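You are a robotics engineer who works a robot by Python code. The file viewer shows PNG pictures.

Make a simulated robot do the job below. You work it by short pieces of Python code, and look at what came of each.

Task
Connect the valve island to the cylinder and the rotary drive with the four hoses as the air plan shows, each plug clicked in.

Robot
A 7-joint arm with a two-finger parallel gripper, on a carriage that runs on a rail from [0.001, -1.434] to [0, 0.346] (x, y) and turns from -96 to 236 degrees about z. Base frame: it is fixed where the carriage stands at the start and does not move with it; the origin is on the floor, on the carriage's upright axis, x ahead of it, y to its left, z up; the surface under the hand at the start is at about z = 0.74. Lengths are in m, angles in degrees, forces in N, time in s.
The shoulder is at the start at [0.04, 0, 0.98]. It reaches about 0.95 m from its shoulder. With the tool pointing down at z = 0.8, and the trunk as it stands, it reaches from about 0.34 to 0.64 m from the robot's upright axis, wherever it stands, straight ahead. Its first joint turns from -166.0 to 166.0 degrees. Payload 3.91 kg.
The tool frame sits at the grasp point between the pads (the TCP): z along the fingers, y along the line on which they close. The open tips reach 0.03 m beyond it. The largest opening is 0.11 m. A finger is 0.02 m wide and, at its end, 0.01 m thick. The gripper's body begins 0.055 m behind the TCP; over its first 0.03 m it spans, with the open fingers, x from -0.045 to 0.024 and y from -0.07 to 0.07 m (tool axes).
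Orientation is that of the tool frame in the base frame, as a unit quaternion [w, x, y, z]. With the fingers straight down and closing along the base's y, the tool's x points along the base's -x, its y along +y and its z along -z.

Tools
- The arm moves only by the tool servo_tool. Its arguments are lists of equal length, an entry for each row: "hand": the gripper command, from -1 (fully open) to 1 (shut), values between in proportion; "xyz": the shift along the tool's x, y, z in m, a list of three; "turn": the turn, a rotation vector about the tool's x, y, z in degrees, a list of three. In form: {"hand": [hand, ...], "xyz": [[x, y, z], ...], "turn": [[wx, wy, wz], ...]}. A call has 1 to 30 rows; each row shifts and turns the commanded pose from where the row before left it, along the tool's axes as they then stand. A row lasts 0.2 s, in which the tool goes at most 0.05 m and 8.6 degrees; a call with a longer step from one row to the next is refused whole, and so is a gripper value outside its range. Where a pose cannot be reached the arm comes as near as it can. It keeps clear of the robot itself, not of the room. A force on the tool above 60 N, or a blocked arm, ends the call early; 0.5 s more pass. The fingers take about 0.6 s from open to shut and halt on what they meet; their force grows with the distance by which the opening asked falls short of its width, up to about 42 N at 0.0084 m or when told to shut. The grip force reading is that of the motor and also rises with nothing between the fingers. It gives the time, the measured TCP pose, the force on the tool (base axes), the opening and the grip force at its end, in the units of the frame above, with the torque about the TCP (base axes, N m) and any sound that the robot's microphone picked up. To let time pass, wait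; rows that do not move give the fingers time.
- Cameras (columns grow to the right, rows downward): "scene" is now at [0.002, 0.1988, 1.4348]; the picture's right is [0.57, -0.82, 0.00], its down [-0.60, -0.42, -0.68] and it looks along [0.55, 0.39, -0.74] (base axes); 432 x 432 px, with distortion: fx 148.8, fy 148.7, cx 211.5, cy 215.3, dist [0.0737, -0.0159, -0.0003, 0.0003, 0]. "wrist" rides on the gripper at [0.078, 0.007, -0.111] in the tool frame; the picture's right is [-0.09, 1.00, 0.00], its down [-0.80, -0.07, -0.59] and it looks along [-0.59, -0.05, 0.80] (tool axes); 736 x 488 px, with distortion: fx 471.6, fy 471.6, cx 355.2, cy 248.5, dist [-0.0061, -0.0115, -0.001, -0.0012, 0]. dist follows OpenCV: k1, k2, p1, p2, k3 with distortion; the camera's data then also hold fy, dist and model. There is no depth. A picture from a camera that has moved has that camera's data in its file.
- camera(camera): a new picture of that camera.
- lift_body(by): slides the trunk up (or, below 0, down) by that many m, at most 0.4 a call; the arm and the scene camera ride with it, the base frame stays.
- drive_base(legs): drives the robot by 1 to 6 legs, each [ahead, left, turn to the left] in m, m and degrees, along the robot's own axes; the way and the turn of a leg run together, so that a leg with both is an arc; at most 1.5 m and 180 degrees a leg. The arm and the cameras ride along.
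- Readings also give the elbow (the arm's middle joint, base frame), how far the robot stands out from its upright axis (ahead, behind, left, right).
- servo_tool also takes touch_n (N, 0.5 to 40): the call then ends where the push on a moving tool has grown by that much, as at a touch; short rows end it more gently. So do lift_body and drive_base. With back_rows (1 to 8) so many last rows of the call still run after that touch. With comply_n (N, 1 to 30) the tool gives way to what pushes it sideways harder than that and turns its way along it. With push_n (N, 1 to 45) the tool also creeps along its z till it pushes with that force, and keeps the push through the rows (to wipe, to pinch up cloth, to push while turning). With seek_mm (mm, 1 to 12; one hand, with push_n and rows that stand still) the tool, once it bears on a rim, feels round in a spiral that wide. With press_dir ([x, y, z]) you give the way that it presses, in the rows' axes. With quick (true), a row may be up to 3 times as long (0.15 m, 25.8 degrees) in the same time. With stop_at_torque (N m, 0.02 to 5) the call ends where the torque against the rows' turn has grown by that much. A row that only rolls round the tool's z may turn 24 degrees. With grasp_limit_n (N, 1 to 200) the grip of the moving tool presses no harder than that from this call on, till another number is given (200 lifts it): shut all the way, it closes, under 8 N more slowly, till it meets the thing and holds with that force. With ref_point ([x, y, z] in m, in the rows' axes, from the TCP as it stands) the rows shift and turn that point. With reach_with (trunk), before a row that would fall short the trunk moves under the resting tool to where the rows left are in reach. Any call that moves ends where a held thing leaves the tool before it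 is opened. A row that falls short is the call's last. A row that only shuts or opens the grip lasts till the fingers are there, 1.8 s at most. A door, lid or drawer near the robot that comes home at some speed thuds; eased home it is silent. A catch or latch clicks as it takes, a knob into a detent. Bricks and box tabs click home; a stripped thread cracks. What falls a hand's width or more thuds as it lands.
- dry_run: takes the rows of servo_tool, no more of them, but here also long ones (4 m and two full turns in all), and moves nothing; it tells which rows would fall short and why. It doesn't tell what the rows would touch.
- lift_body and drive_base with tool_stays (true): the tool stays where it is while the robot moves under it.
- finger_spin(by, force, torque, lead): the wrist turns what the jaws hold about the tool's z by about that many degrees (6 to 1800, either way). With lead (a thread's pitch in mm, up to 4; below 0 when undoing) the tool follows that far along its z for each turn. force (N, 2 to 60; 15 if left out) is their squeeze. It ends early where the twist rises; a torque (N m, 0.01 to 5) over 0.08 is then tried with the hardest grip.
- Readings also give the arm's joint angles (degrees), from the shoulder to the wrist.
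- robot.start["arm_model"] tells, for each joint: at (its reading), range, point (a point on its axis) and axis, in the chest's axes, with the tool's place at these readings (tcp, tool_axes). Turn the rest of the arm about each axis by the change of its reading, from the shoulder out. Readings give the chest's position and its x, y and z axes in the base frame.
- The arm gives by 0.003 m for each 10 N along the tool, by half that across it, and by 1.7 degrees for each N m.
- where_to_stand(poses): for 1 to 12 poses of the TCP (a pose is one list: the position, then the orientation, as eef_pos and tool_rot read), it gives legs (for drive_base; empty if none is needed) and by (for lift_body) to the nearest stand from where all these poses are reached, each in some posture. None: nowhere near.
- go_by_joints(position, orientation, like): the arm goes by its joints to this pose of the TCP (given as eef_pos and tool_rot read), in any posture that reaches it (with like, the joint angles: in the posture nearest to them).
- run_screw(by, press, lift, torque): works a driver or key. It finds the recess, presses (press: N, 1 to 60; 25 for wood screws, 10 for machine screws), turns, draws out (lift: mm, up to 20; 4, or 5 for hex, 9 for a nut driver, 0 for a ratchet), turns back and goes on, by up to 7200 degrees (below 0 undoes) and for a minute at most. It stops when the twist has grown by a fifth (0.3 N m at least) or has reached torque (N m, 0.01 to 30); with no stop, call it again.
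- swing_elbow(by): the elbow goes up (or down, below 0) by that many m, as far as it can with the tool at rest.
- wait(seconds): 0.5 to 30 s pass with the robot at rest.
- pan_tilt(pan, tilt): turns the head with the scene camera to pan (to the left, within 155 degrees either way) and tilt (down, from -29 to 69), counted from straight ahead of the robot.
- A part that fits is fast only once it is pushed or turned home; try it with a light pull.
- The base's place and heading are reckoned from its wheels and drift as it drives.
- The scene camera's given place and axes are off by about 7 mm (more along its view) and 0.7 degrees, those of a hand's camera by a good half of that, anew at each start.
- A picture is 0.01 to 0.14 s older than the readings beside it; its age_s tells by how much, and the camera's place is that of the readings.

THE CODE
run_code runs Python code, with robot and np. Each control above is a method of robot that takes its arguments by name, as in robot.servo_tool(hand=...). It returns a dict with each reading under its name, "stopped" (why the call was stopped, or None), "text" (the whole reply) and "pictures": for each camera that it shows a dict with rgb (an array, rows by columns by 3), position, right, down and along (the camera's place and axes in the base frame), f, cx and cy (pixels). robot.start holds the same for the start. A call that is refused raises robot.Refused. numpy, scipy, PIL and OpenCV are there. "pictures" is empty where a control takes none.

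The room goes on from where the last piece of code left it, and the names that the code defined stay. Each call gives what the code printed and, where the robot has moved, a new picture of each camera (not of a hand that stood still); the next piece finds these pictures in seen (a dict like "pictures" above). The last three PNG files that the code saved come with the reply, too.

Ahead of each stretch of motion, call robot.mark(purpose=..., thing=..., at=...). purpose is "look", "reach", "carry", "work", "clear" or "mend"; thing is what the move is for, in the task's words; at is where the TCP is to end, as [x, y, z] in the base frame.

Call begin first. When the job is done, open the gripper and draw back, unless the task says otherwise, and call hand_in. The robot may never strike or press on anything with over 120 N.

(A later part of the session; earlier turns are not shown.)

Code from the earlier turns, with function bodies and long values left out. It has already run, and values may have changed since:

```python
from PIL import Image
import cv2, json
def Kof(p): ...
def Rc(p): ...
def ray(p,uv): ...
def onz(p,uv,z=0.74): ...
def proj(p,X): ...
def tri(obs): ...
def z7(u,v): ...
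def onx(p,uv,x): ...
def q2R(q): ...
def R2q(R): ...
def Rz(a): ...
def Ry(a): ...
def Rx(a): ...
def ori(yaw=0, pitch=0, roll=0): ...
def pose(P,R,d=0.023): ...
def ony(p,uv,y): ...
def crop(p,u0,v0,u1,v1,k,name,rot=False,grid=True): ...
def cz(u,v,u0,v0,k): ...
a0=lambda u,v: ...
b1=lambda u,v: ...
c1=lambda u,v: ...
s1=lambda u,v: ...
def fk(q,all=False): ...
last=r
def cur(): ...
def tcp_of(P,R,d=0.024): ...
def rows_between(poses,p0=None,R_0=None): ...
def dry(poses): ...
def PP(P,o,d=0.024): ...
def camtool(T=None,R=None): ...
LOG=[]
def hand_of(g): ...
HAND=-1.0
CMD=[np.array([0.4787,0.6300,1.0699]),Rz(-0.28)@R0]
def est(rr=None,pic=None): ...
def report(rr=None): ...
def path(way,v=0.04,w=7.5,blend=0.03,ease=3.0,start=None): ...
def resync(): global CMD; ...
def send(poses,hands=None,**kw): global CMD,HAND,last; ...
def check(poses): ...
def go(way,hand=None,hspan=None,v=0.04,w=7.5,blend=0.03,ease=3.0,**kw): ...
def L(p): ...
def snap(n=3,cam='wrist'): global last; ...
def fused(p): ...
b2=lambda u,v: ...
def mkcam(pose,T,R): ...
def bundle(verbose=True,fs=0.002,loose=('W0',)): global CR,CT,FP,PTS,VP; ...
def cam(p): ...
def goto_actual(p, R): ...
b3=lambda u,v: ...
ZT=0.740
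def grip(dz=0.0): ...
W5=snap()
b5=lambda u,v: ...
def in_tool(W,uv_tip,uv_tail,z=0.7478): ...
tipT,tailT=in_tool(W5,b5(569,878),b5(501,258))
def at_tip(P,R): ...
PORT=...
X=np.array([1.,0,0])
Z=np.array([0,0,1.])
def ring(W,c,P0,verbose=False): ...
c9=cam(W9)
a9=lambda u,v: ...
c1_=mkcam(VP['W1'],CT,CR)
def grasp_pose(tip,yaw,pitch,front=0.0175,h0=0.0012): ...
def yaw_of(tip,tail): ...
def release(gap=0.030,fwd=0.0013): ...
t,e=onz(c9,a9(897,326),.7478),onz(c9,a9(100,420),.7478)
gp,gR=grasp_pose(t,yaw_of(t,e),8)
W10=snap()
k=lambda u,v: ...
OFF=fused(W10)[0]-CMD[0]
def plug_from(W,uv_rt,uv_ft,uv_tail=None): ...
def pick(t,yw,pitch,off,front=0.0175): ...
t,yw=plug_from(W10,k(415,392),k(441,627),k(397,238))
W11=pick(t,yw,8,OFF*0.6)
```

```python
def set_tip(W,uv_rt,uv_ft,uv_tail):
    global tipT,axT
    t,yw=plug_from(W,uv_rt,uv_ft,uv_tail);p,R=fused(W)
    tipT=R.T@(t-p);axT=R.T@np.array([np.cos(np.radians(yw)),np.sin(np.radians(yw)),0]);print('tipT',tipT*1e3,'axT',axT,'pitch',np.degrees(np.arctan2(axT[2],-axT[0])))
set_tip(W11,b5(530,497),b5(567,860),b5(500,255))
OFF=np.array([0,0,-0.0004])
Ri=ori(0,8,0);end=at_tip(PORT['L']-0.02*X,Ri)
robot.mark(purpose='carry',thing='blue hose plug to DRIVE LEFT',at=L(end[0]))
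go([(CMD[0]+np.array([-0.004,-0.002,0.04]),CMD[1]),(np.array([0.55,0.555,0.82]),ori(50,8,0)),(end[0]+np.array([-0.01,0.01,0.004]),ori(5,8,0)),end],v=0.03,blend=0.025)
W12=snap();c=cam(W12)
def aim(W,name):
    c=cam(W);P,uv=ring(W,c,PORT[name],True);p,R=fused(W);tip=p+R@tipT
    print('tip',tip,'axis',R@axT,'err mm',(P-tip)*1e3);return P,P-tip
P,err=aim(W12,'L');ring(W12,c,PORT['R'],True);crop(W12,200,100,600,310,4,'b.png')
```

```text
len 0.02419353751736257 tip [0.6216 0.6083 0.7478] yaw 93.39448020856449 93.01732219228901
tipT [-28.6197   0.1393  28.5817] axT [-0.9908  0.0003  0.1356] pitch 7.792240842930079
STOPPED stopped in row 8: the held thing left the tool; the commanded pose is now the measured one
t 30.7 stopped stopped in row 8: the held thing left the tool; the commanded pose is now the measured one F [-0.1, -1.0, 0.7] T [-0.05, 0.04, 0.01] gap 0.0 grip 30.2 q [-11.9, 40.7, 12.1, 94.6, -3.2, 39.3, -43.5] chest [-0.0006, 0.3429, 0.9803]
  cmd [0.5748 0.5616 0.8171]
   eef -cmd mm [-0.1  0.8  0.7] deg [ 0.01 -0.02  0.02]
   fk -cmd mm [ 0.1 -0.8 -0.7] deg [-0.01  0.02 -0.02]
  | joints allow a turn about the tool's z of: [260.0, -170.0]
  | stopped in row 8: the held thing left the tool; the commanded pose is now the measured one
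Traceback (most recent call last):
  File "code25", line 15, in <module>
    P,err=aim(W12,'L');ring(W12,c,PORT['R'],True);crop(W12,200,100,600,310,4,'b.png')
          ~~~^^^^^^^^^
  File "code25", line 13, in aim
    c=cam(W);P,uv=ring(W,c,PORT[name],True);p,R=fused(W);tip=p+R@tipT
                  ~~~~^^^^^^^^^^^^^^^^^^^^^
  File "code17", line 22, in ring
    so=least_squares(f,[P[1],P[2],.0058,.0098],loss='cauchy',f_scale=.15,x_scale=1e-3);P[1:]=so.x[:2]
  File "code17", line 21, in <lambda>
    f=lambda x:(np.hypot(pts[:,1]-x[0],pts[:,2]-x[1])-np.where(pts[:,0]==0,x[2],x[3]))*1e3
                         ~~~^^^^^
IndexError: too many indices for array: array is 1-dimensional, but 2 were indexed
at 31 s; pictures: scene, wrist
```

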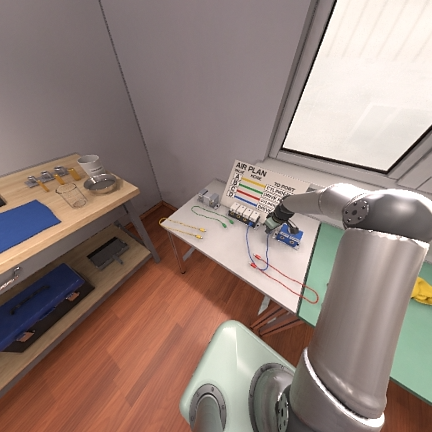

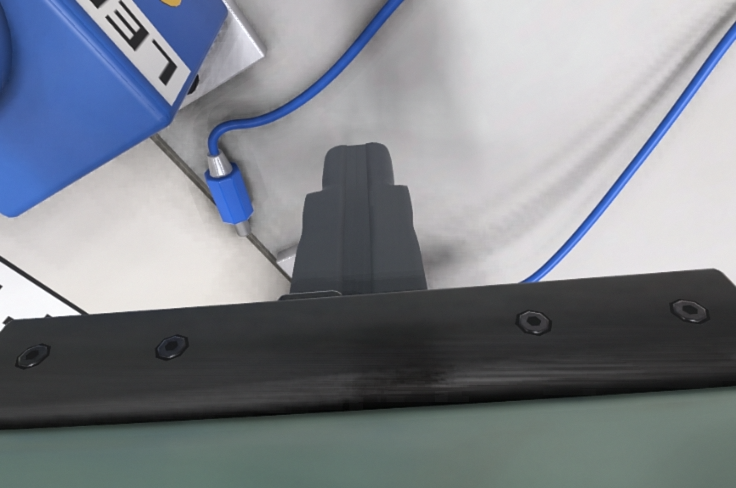

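```python
print(LOG[-1][1]['text'])
crop(W12,130,80,330,290,6,'b.png')
S12=snap(4,'scene');crop(S12,215,190,335,310,10,'a.png')
c=cam(W12)
for n,uv in [('foot1',(150,136)),('foot2',(290,281)),('tail',(214,156)),('tip',(243,232))]: print(n,onz(c,uv,.74 if 'foot' in n else .7478))
```

```text
time_s: 30.7
eef_pos: [0.5747, 0.5624, 0.8178]
tool_rot: [0.063, -0.546, 0.835, 0.038]
wrist_force: [-0.1, -1.0, 0.7]
ft_torque: [-0.05, 0.04, 0.01]
finger_gap: 0.0
grip_force: 30.2
joint angles: [-11.9, 40.7, 12.1, 94.6, -3.2, 39.3, -43.5]
elbow: [0.3103, 0.4056, 1.2459]
joints allow a turn about the tool's z of: [260.0, -170.0]
trunk travel left (down, up): [-0.425, 0.165]
robot x, y, heading: [-0.0005, 0.3426, -0.4]
stands out: [0.631, 0.209, 0.282, 1.988]
chest position: [-0.0006, 0.3429, 0.9803]
chest axes: [[1.0, -0.0049, 0.0003], [0.0049, 1.0, -0.0001], [-0.0003, 0.0001, 1.0]]
head pan, tilt: [35.1, 47.3]
stopped in row 8: the held thing left the tool; the commanded pose is now the measured one
foot1 [0.6597 0.5368 0.74  ]
foot2 [0.6613 0.6422 0.74  ]
tail [0.6381 0.5544 0.7478]
tip [0.6549 0.5945 0.7478]
at 31 s; pictures: b.png, a.png
```

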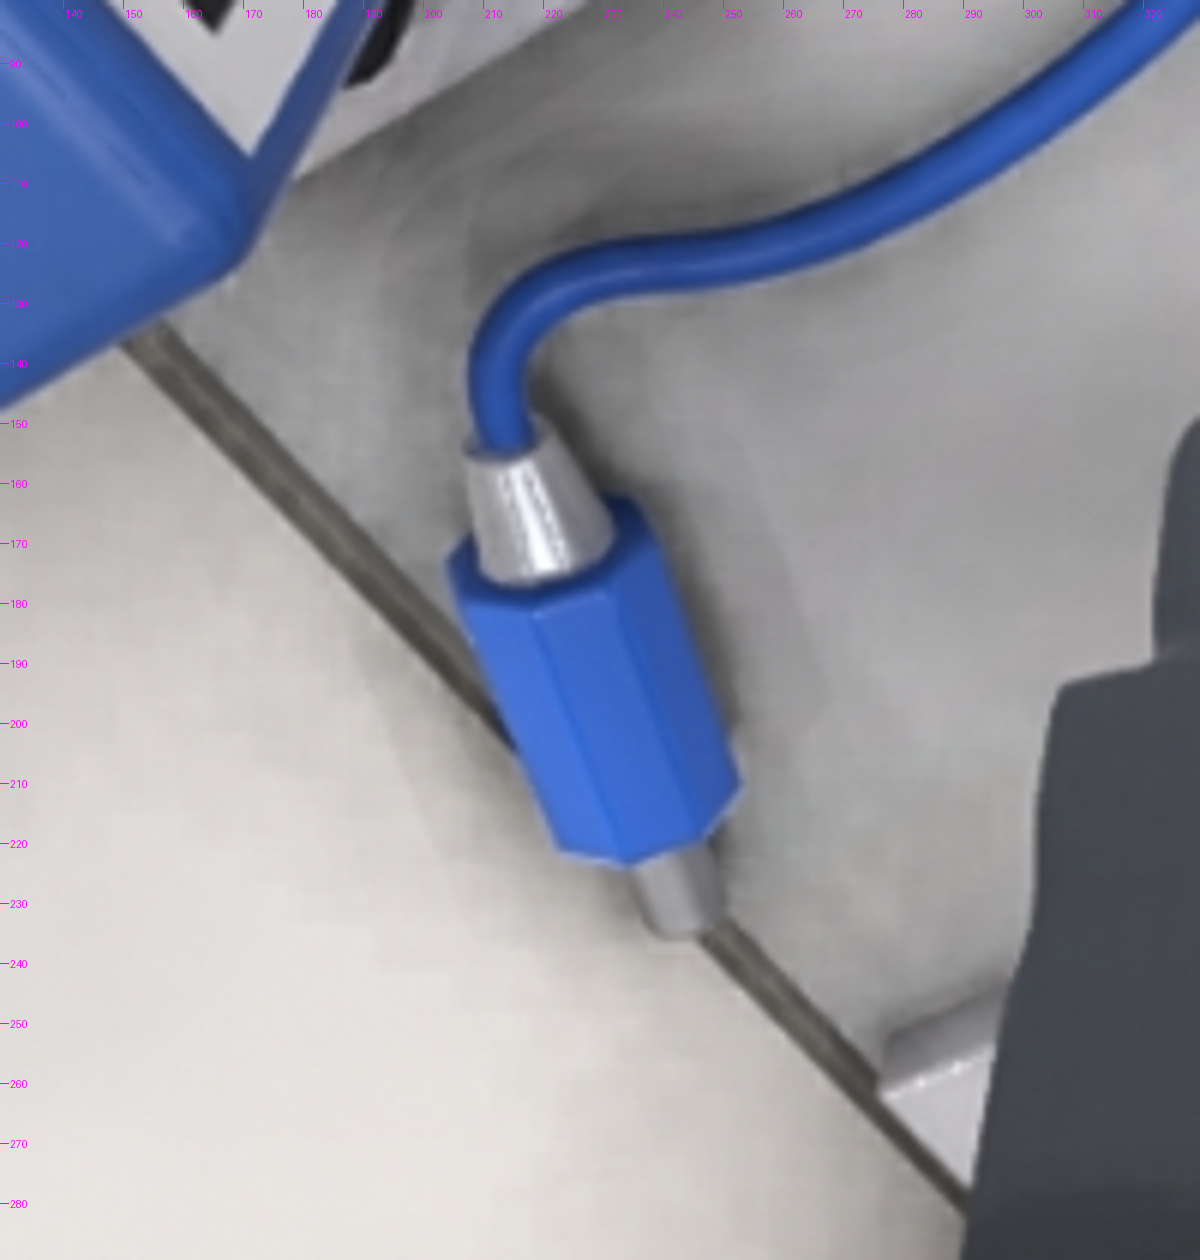

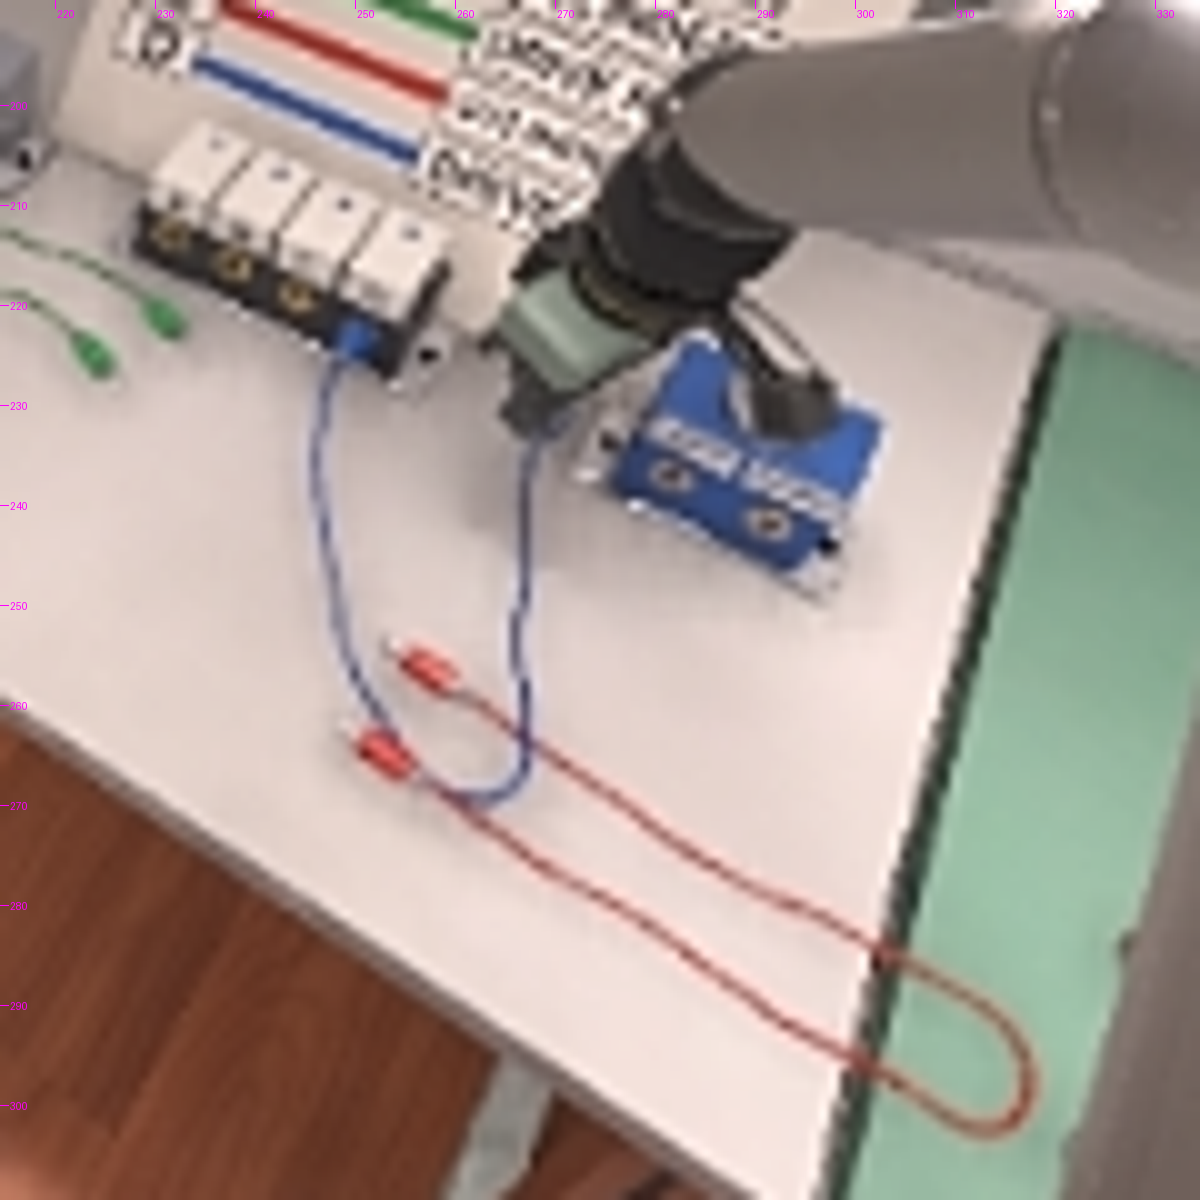

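```python
def trace(W,col,box=None,z=0.742,step=12):
    hsv=cv2.cvtColor(W['rgb'],cv2.COLOR_RGB2HSV)
    lo,hi={'blue':((100,120,50),(120,255,255)),'green':((55,110,40),(80,255,255)),'yellow':((18,120,90),(32,255,255)),'red':((0,130,70),(8,255,255))}[col]
    m=cv2.inRange(hsv,lo,hi)>0
    if col=='red': m|=cv2.inRange(hsv,(172,130,70),(180,255,255))>0
    return m
c=cam(W12);m=trace(W12,'blue')
for v in range(2,125,12):
    us=np.where(m[v,245:450])[0]+245
    if len(us): print(v,us.mean(),onz(c,(us.mean(),v),.742))
for v in range(30,280,30):
    us=np.where(m[v,500:736])[0]+500
    if len(us): print('D strand',v,us.mean(),onz(c,(us.mean(),v),.742))
s12=lambda u,v: cz(u,v,215,190,10)
for uv in [(350,340),(320,420),(322,520),(345,650),(385,730),(440,785),(480,803),(525,770),(520,680),(522,540),(535,450),(427,668),(385,755)]: print(uv,onz(S12,s12(*uv),.743))
print('plan',tri([(c1_,(262,266)),(mkcam(fused(W12),CT,CR),(0,0))])[0] if 0 else '')
```

```text
2 394.0 [0.5471 0.5391 0.742 ]
14 383.5 [0.552  0.5408 0.742 ]
26 373.5 [0.5568 0.5427 0.742 ]
38 363.5 [0.5619 0.5446 0.742 ]
50 353.5 [0.5671 0.5466 0.742 ]
62 342.5 [0.5728 0.5484 0.742 ]
74 331.0 [0.5789 0.5503 0.742 ]
86 318.0 [0.5858 0.5519 0.742 ]
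98 302.5 [0.5937 0.5531 0.742 ]
110 283.5 [0.6031 0.5537 0.742 ]
122 257.0 [0.6156 0.5528 0.742 ]
D strand 30 732.0 [0.4441 0.6063 0.742 ]
D strand 60 712.0 [0.451  0.6151 0.742 ]
D strand 90 690.5 [0.4589 0.6245 0.742 ]
D strand 120 668.5 [0.4676 0.6346 0.742 ]
D strand 150 645.5 [0.4776 0.6456 0.742 ]
D strand 180 622.0 [0.4888 0.6577 0.742 ]
D strand 210 599.0 [0.5011 0.6713 0.742 ]
D strand 240 573.0 [0.5161 0.6858 0.742 ]
D strand 270 543.5 [0.5348 0.7012 0.742 ]
(350, 340) [0.6009 0.6804 0.743 ]
(320, 420) [0.5367 0.669  0.743 ]
(322, 520) [0.4763 0.6389 0.743 ]
(345, 650) [0.4129 0.5962 0.743 ]
(385, 730) [0.3852 0.5626 0.743 ]
(440, 785) [0.3749 0.5307 0.743 ]
(480, 803) [0.3776 0.5124 0.743 ]
(525, 770) [0.405  0.5011 0.743 ]
(520, 680) [0.4479 0.5193 0.743 ]
(522, 540) [0.5259 0.5473 0.743 ]
(535, 450) [0.5863 0.5625 0.743 ]
(427, 668) [0.4274 0.5589 0.743 ]
(385, 755) [0.3736 0.5575 0.743 ]
plan
at 31 s; pictures: none, as the robot has not moved
```

```python
def hose_pose(P,yaw,pitch,h0=0.0004):
    R=ori(yaw,pitch,0);a=np.array([np.cos(np.radians(yaw)),np.sin(np.radians(yaw)),0])
    low=np.array([P[0],P[1],ZT+h0])-a*0.008
    return low-R@np.array([.01,0,.03]),R
gp,gR=hose_pose((0.574,0.5488),17,6)
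robot.mark(purpose='mend',thing='blue hose behind the slipped plug',at=L(gp))
go([(gp+Z*0.035,ori(22,6,0)),(gp+Z*0.016,gR)],hand=hand_of(0.022),v=0.025,blend=0.015)
W13=snap();c=cam(W13);m=trace(W13,'blue')
for v in range(2,260,16):
    us=np.where(m[v,300:420])[0]+300
    if len(us): print(v,us.mean().round(1),len(us),onz(c,(us.mean(),v),.742))
```

```text
t 33.1 stopped None F [-0.6, -0.4, -0.1] T [0.03, 0.0, -0.03] gap 0.022 grip 0.1 q [-25.0, 42.3, -4.8, 96.2, 4.6, 35.6, 0.8] chest [-0.0004, 0.3428, 0.9803]
  cmd [0.5729 0.5485 0.7873]
   eef -cmd mm [ 1.4 -0.7  0.5] deg [-0.06 -0.15  0.03]
   fk -cmd mm [ 1.6 -2.   0.2] deg [-0.06 -0.12 -0.06]
  | joints allow a turn about the tool's z of: [210.0, -220.0]
2 341.5 12 [0.532  0.5338 0.742 ]
18 343.5 12 [0.5361 0.5352 0.742 ]
34 345.5 12 [0.5404 0.5366 0.742 ]
50 347.5 12 [0.5449 0.5381 0.742 ]
66 349.5 12 [0.5496 0.5396 0.742 ]
82 352.5 12 [0.5544 0.5415 0.742 ]
98 355.0 11 [0.5595 0.5434 0.742 ]
114 358.0 11 [0.5648 0.5455 0.742 ]
130 360.5 10 [0.5705 0.5475 0.742 ]
146 362.5 10 [0.5764 0.5495 0.742 ]
162 363.0 9 [0.5828 0.551  0.742 ]
178 363.0 9 [0.5895 0.5525 0.742 ]
194 361.0 9 [0.5968 0.5533 0.742 ]
210 358.0 9 [0.6046 0.5537 0.742 ]
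226 351.5 10 [0.6131 0.5528 0.742 ]
242 340.0 11 [0.6226 0.5498 0.742 ]
258 329.0 9 [0.6326 0.5468 0.742 ]
at 33 s; pictures: scene, wrist
```

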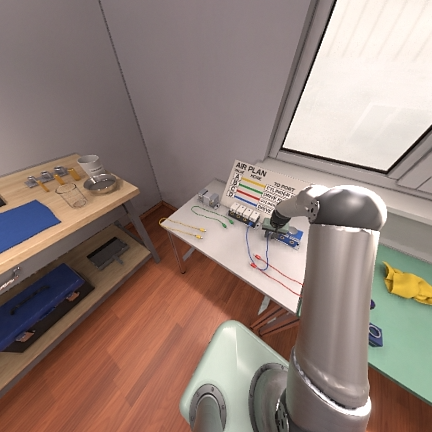

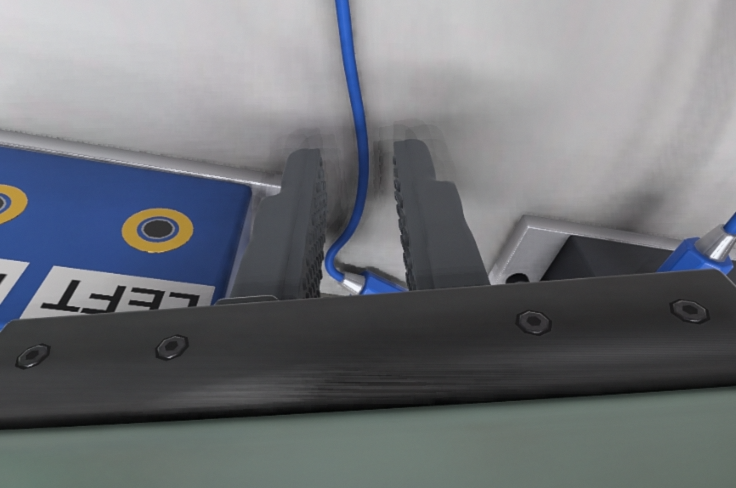

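```python
PL,_=ring(W13,c,PORT['L'],True)
off=fused(W13)[0]-CMD[0];print(off)
gp,gR=hose_pose((0.574,0.5487),17,6,h0=0.0005)
poses,fr=path([(gp-off*0.7,gR)],v=0.01,ease=2)
send(poses+[poses[-1]]*4,[HAND]*len(poses)+[hand_of(0.01),hand_of(0.0005),hand_of(0.0005),hand_of(0.0005)]);report()
W14=snap(1);crop(W14,270,90,450,300,5,'b.png')
```

```text
ring [0.595  0.4894 0.7794] r [5.997  9.9811] n 96 med 0.05
[ 0.0013 -0.0012  0.0006]
t 35.1 stopped None F [0.6, -0.2, 0.2] T [0.0, 0.06, -0.02] gap 0.0029 grip 42.3 q [-25.0, 44.0, -4.6, 96.3, 4.7, 33.8, 0.8] chest [-0.0004, 0.3428, 0.9803]
  cmd [0.572  0.5492 0.771 ]
   eef -cmd mm [ 0.6 -0.5  0.5] deg [-0.06 -0.15  0.03]
   fk -cmd mm [ 1.6 -1.6 -0.3] deg [-0.07 -0.12  0.01]
  | mean force: [0.06, 0.32, 0.08]
  | joints allow a turn about the tool's z of: [210.0, -220.0]
at 35 s; pictures: scene, wrist, b.png
```

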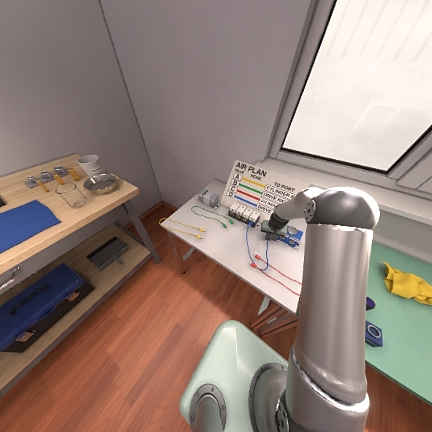

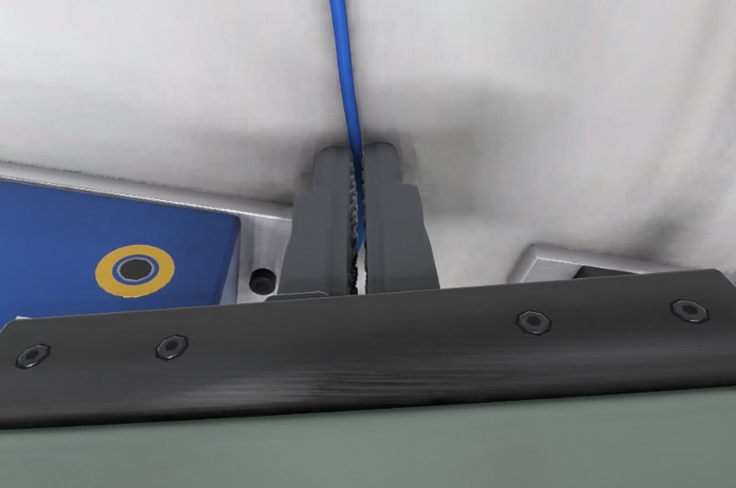

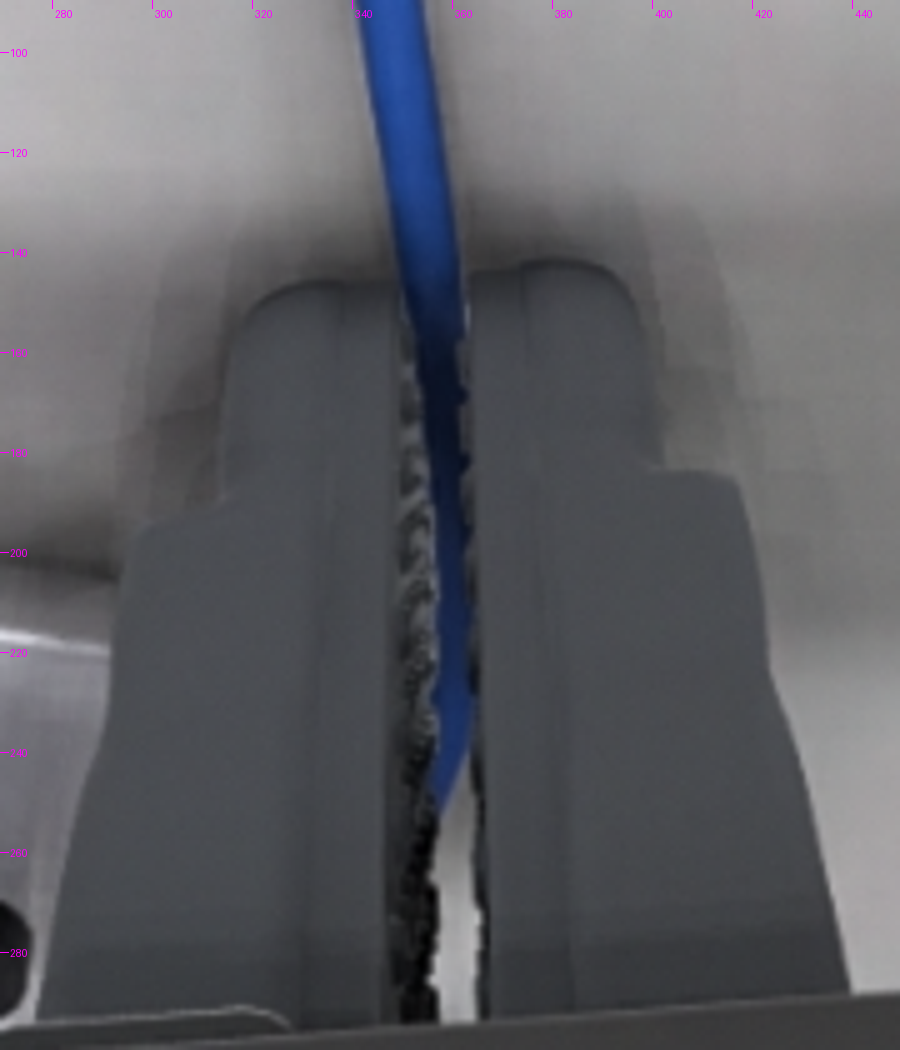

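```python
p0,Rr=CMD[0].copy(),CMD[1]
robot.mark(purpose='mend',thing='draw the blue plug out by its hose',at=L(p0+np.array([-0.08,0.004,0.001])))
go([(p0+np.array([-0.01,0,0.002]),Rr),(p0+np.array([-0.08,0.004,0.002]),Rr)],v=0.012,blend=0.005)
S15=snap(4,'scene');crop(S15,215,190,335,310,10,'a.png')
```

```text
t 37.4 stopped None F [-0.2, 0.4, -0.4] T [-0.01, -0.03, -0.01] gap 0.0029 grip 42.3 q [-29.9, 36.6, -5.0, 111.7, 4.5, 25.9, 4.7] chest [-0.0004, 0.3428, 0.9803]
  cmd [0.492  0.5532 0.773 ]
   eef -cmd mm [ 0.2  1.2 -0.4] deg [-0.18 -0.17  0.03]
   fk -cmd mm [ 0.5  0.3 -0.5] deg [-0.09 -0.08  0.11]
  | joints allow a turn about the tool's z of: [220.0, -230.0]
at 38 s; pictures: scene, wrist, a.png
```

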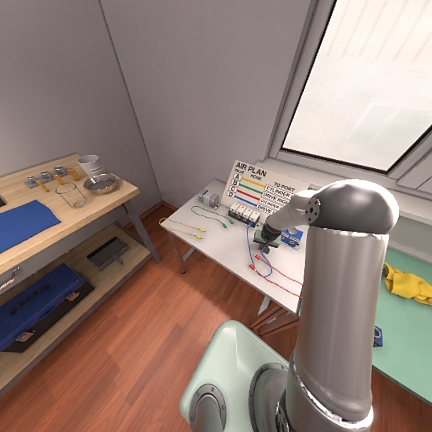

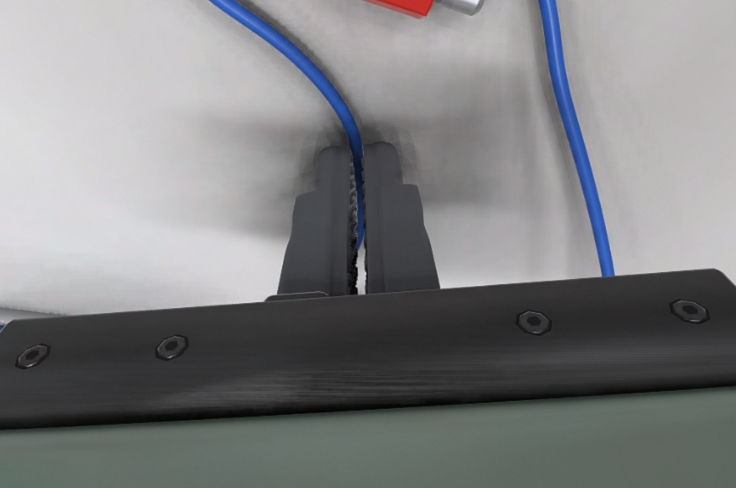

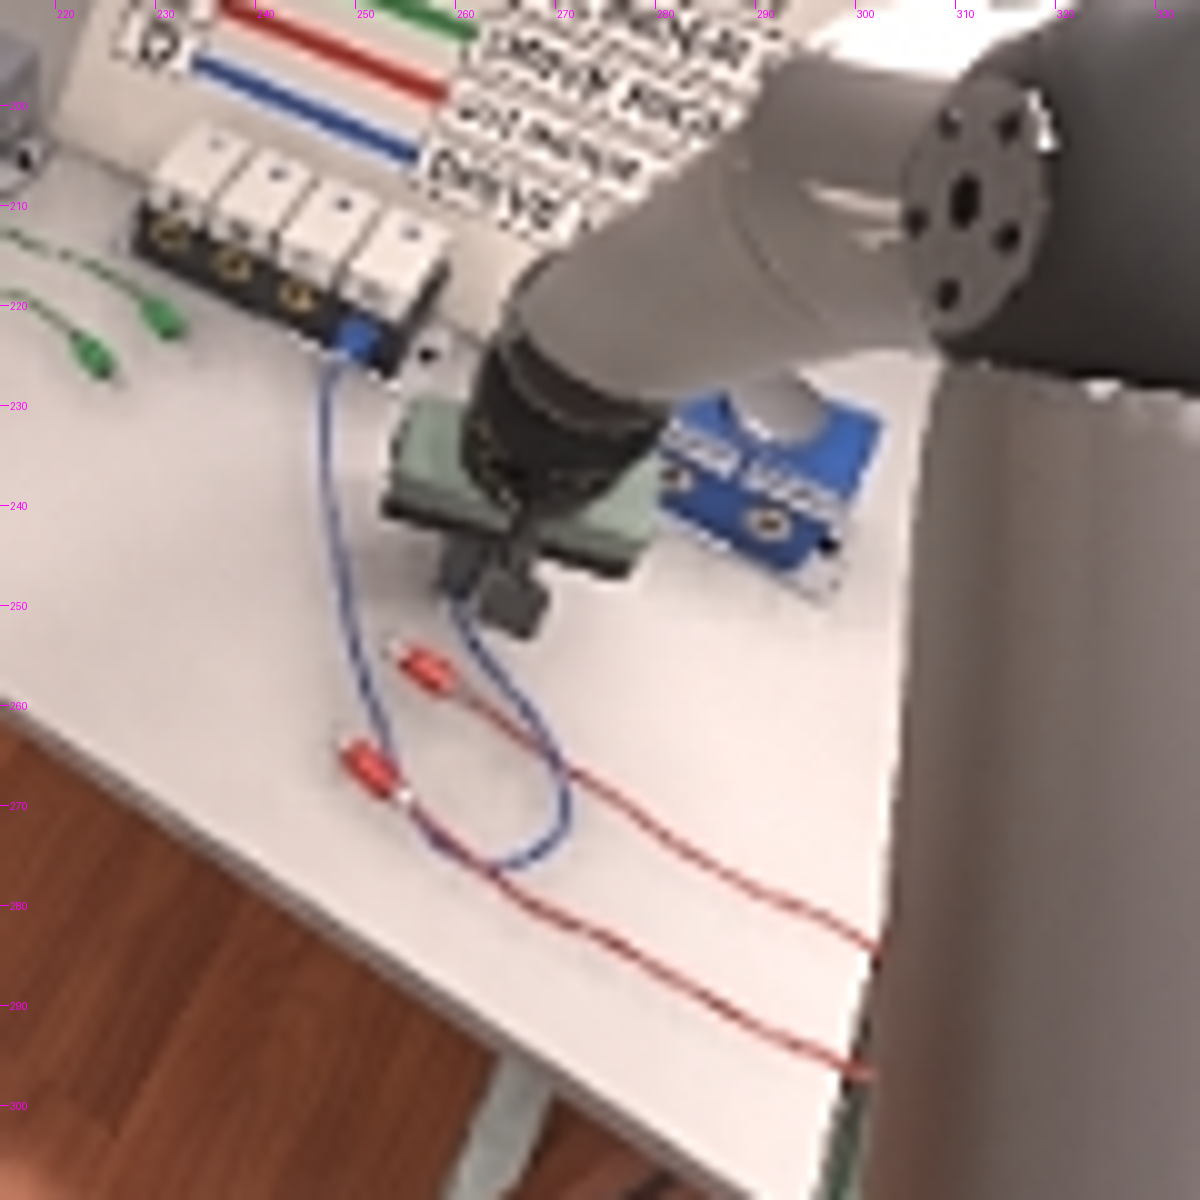

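```python
Rr=CMD[1];p0=CMD[0]-Z*0.001
send([(p0,Rr)]*2,[hand_of(0.018),hand_of(0.018)])
gp,gR=grasp_pose((0.578,0.592),55,10)
robot.mark(purpose='mend',thing='grip the blue plug anew',at=L(gp))
go([(p0+Z*0.03,Rr),(gp+Z*0.04,gR)],hand=hand_of(0.034),v=0.025,blend=0.02)
W16=snap();crop(W16,250,0,490,260,4,'b.png')
```

```text
t 40.4 stopped None F [0.2, 0.3, 1.0] T [0.01, 0.01, 0.01] gap 0.0344 grip 0.0 q [-13.8, 38.7, 10.6, 99.2, -1.9, 34.3, -32.4] chest [-0.0004, 0.3428, 0.9803]
  cmd [0.5593 0.5653 0.8125]
   eef -cmd mm [-0.4  1.6  0.5] deg [0.05 0.06 0.14]
   fk -cmd mm [0.5 0.3 0.3] deg [-0.04  0.03  0.25]
  | joints allow a turn about the tool's z of: [250.0, -180.0]
at 40 s; pictures: scene, wrist, b.png
```

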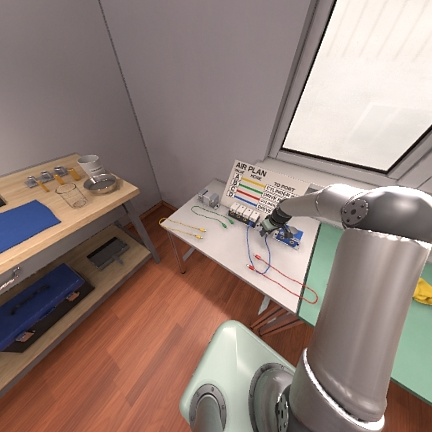

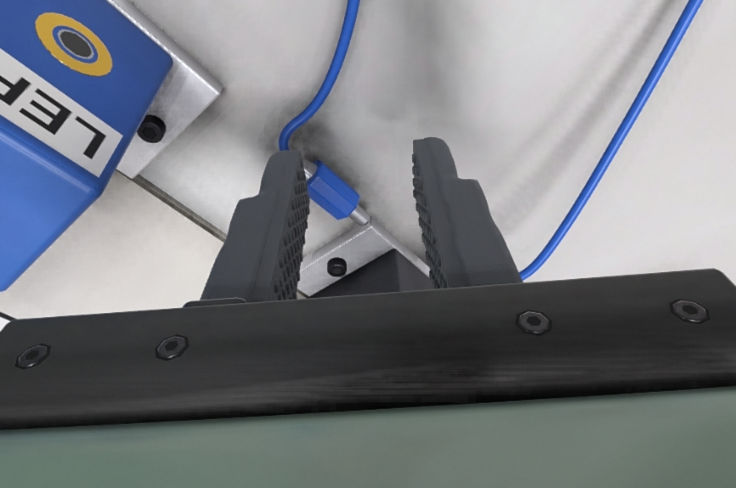

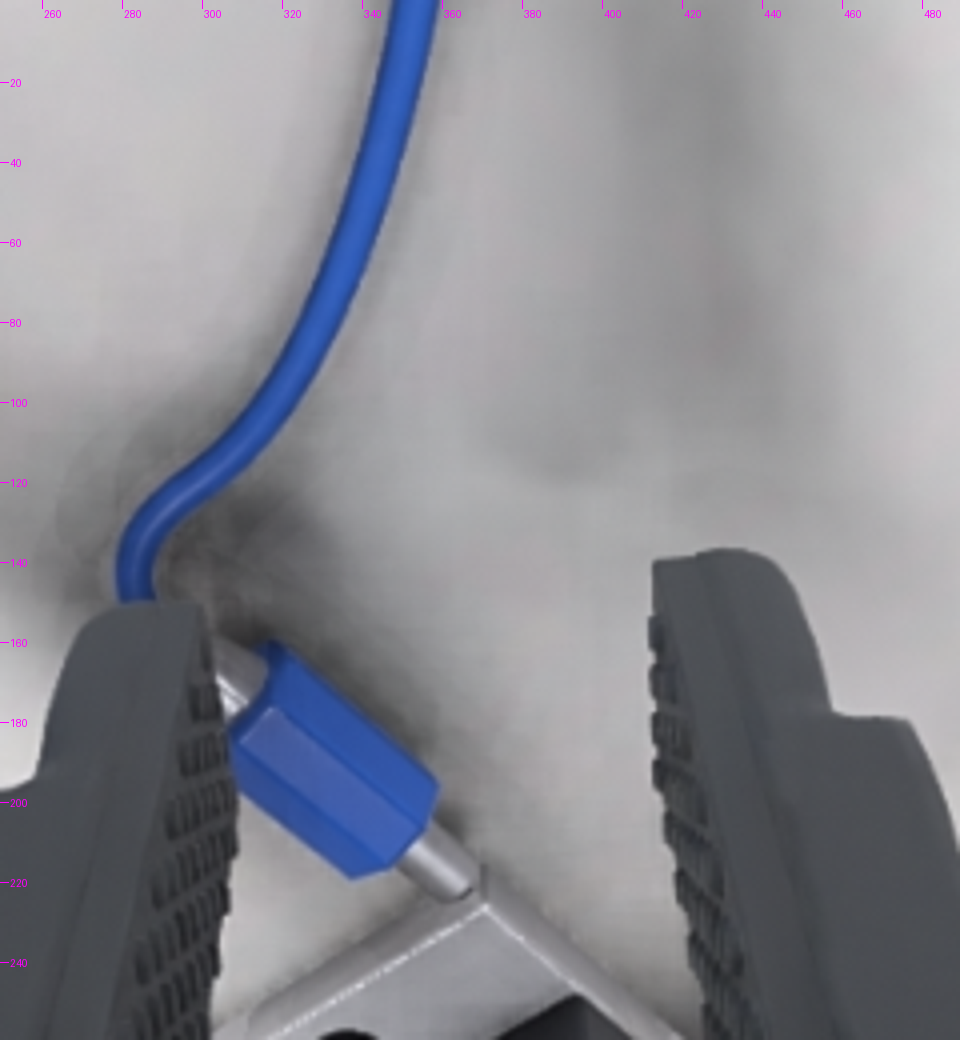

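```python
from PIL import ImageDraw
def plug_pts(tip,a,up=Z,rollang=0):
    a=np.array(a,float);a/=np.linalg.norm(a);s_=np.cross(up,a);s_/=np.linalg.norm(s_);u=np.cross(a,s_)
    ang=np.radians(np.arange(8)*45+rollang);o=np.outer(np.cos(ang),u)+np.outer(np.sin(ang),s_)
    return [tip-a*d+o*r_ for d,r_ in[(0,.0026),(0.001,.0034),(.0133,.0034),(.0133,.008),(.0373,.008),(.0373,.005),(.047,.0034)]]
def overlay(W,c,tip,a,name='b.png',k=6,up=Z,pad=30):
    rings=[proj(c,p) for p in plug_pts(np.array(tip),a,up)];al=np.vstack(rings)
    u0,v0=np.maximum(al.min(0)-pad,0).astype(int);u1,v1=np.minimum(al.max(0)+pad,[736,488]).astype(int)
    im=Image.fromarray(W['rgb'][v0:v1,u0:u1]).resize(((u1-u0)*k,(v1-v0)*k),Image.BICUBIC);d=ImageDraw.Draw(im)
    T=lambda q:((q[0]-u0+.5)*k,(q[1]-v0+.5)*k)
    for rg in rings: d.line([T(q) for q in rg]+[T(rg[0])],fill=(255,0,255))
    for i in range(8): d.line([T(rings[3][i]),T(rings[4][i])],fill=(255,255,255) if i==0 else (255,0,255))
    im.save(name)
def hd(y): return np.array([np.cos(np.radians(y)),np.sin(np.radians(y)),0])
k=lambda u,v: cz(u,v,250,0,4)
t,yw=plug_from(W16,k(235,742),k(388,867));print(onz(cam(W16),k(463,882),.7478))
overlay(W16,cam(W16),t,hd(yw),k=8)
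```

```text
len 0.023371075082112138 tip [0.5939 0.6151 0.7478] yaw 91.13933963395812 91.13933963395812
[0.5938 0.6144 0.7478]
at 40 s; pictures: b.png
```

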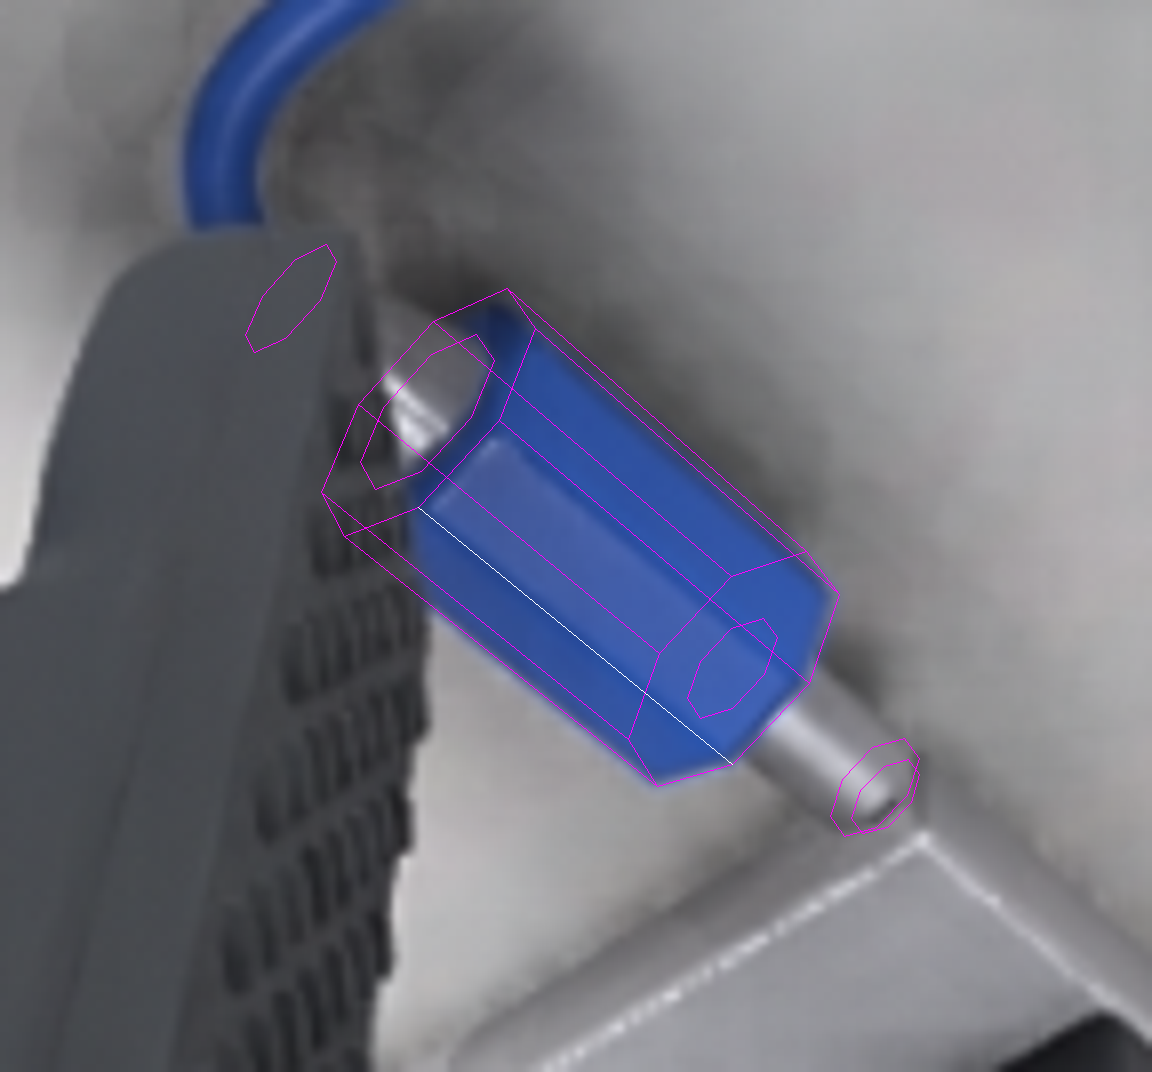

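```python
t=np.array([0.5939,0.6148,.7478]);yw=92.8
gp,gR=grasp_pose(t,yw,10,h0=0.0005)
go([(gp+Z*0.034,ori(85,10,0)),(gp+Z*0.016,gR)],v=0.02,blend=0.012)
W17=snap();crop(W17,250,40,490,300,4,'a.png');overlay(W17,cam(W17),t,hd(yw),k=7)
```

```text
t 42.6 stopped None F [0.2, 0.0, -0.3] T [-0.03, 0.02, -0.01] gap 0.0344 grip 0.1 q [-6.1, 49.6, 21.9, 85.8, -10.0, 44.1, -65.5] chest [-0.0003, 0.3428, 0.9803]
  cmd [0.5955 0.5823 0.7878]
   eef -cmd mm [ 0.   1.  -0.2] deg [-0.02  0.02 -0.28]
   fk -cmd mm [ 0.5 -1.1 -1. ] deg [ 0.02  0.03 -0.28]
  | joints allow a turn about the tool's z of: [280.0, -140.0]
at 43 s; pictures: scene, wrist, a.png, b.png
```

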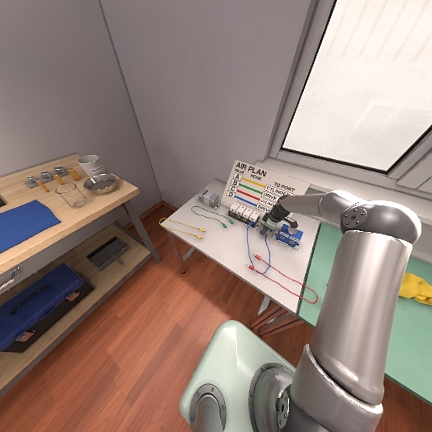

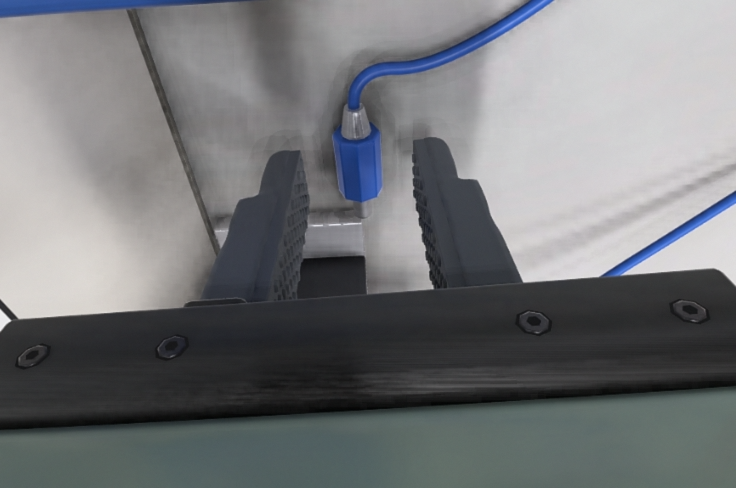

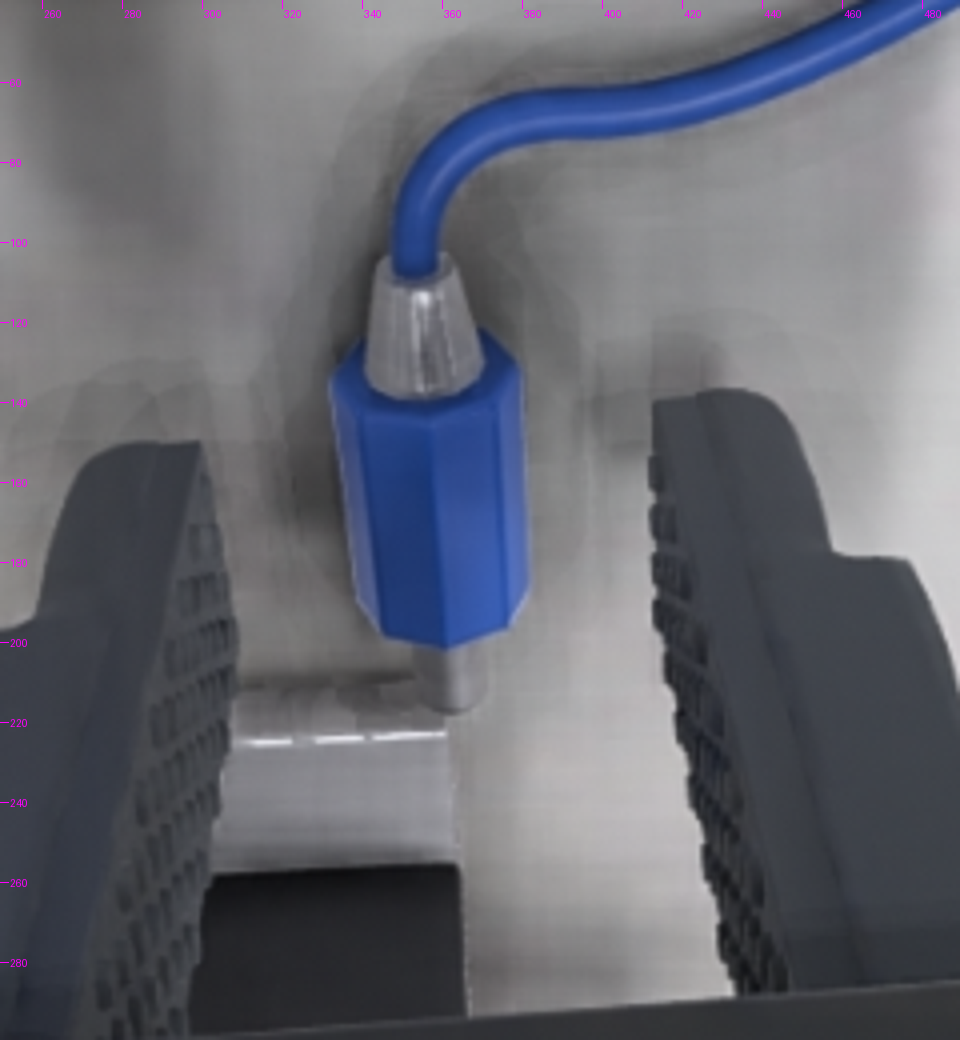

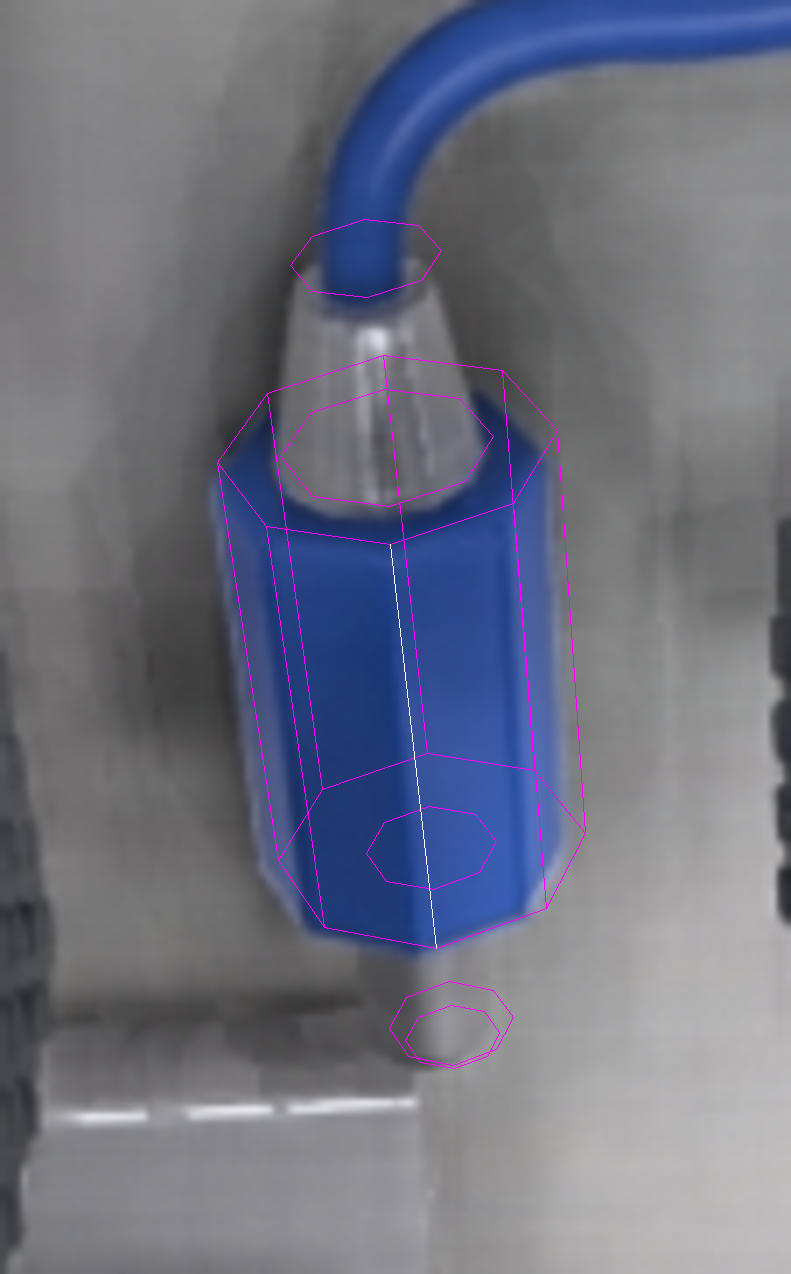

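```python
def pick(t,yw,pitch,off,front=0.0175,h0=0.0006):
    gp,gR=grasp_pose(t,yw,pitch,front,h0)
    poses,fr=path([(gp-off,gR)],v=0.012,w=4,ease=2)
    h0=HAND;h1=hand_of(0.020)
    send(poses+[poses[-1]]*4,[h0]*len(poses)+[(h0+h1)/2,h1,1,1]);report()
    W=snap();p,R=fused(W);print('low corner',(p+R@np.array([.01,0,.03]))[2],'tipT pred',R.T@(t-p)*1e3)
    crop(W,270,90,450,300,6,'b.png');return W
k=lambda u,v: cz(u,v,250,40,4)
t,yw=plug_from(W17,k(433,421),k(446,649),k(416,264))
off=fused(W17)[0]-CMD[0];print(off)
W18=pick(t,yw,10,off*0.6)
```

```text
len 0.02375311877611877 tip [0.5955 0.6155 0.7478] yaw 90.56044383214115 90.11883718547685
[ 0.0005  0.0002 -0.0007]
t 44.9 stopped None F [0.3, 0.2, -1.0] T [-0.01, 0.01, 0.01] gap 0.0145 grip 41.4 q [-6.9, 51.0, 21.0, 85.6, -10.0, 42.4, -63.7] chest [-0.0004, 0.3428, 0.9803]
  cmd [0.5955 0.5828 0.7723]
   eef -cmd mm [ 1.3  1.2 -0.5] deg [-0.1   0.11  0.02]
   fk -cmd mm [ 1.9  0.6 -0.3] deg [ 0.   -0.01  0.09]
  | mean force: [-0.16, -0.33, -0.21]
  | joints allow a turn about the tool's z of: [280.0, -140.0]
low corner 0.7405314105837834 tipT pred [-27.0162   1.1986  29.1341]
at 45 s; pictures: scene, wrist, b.png
```

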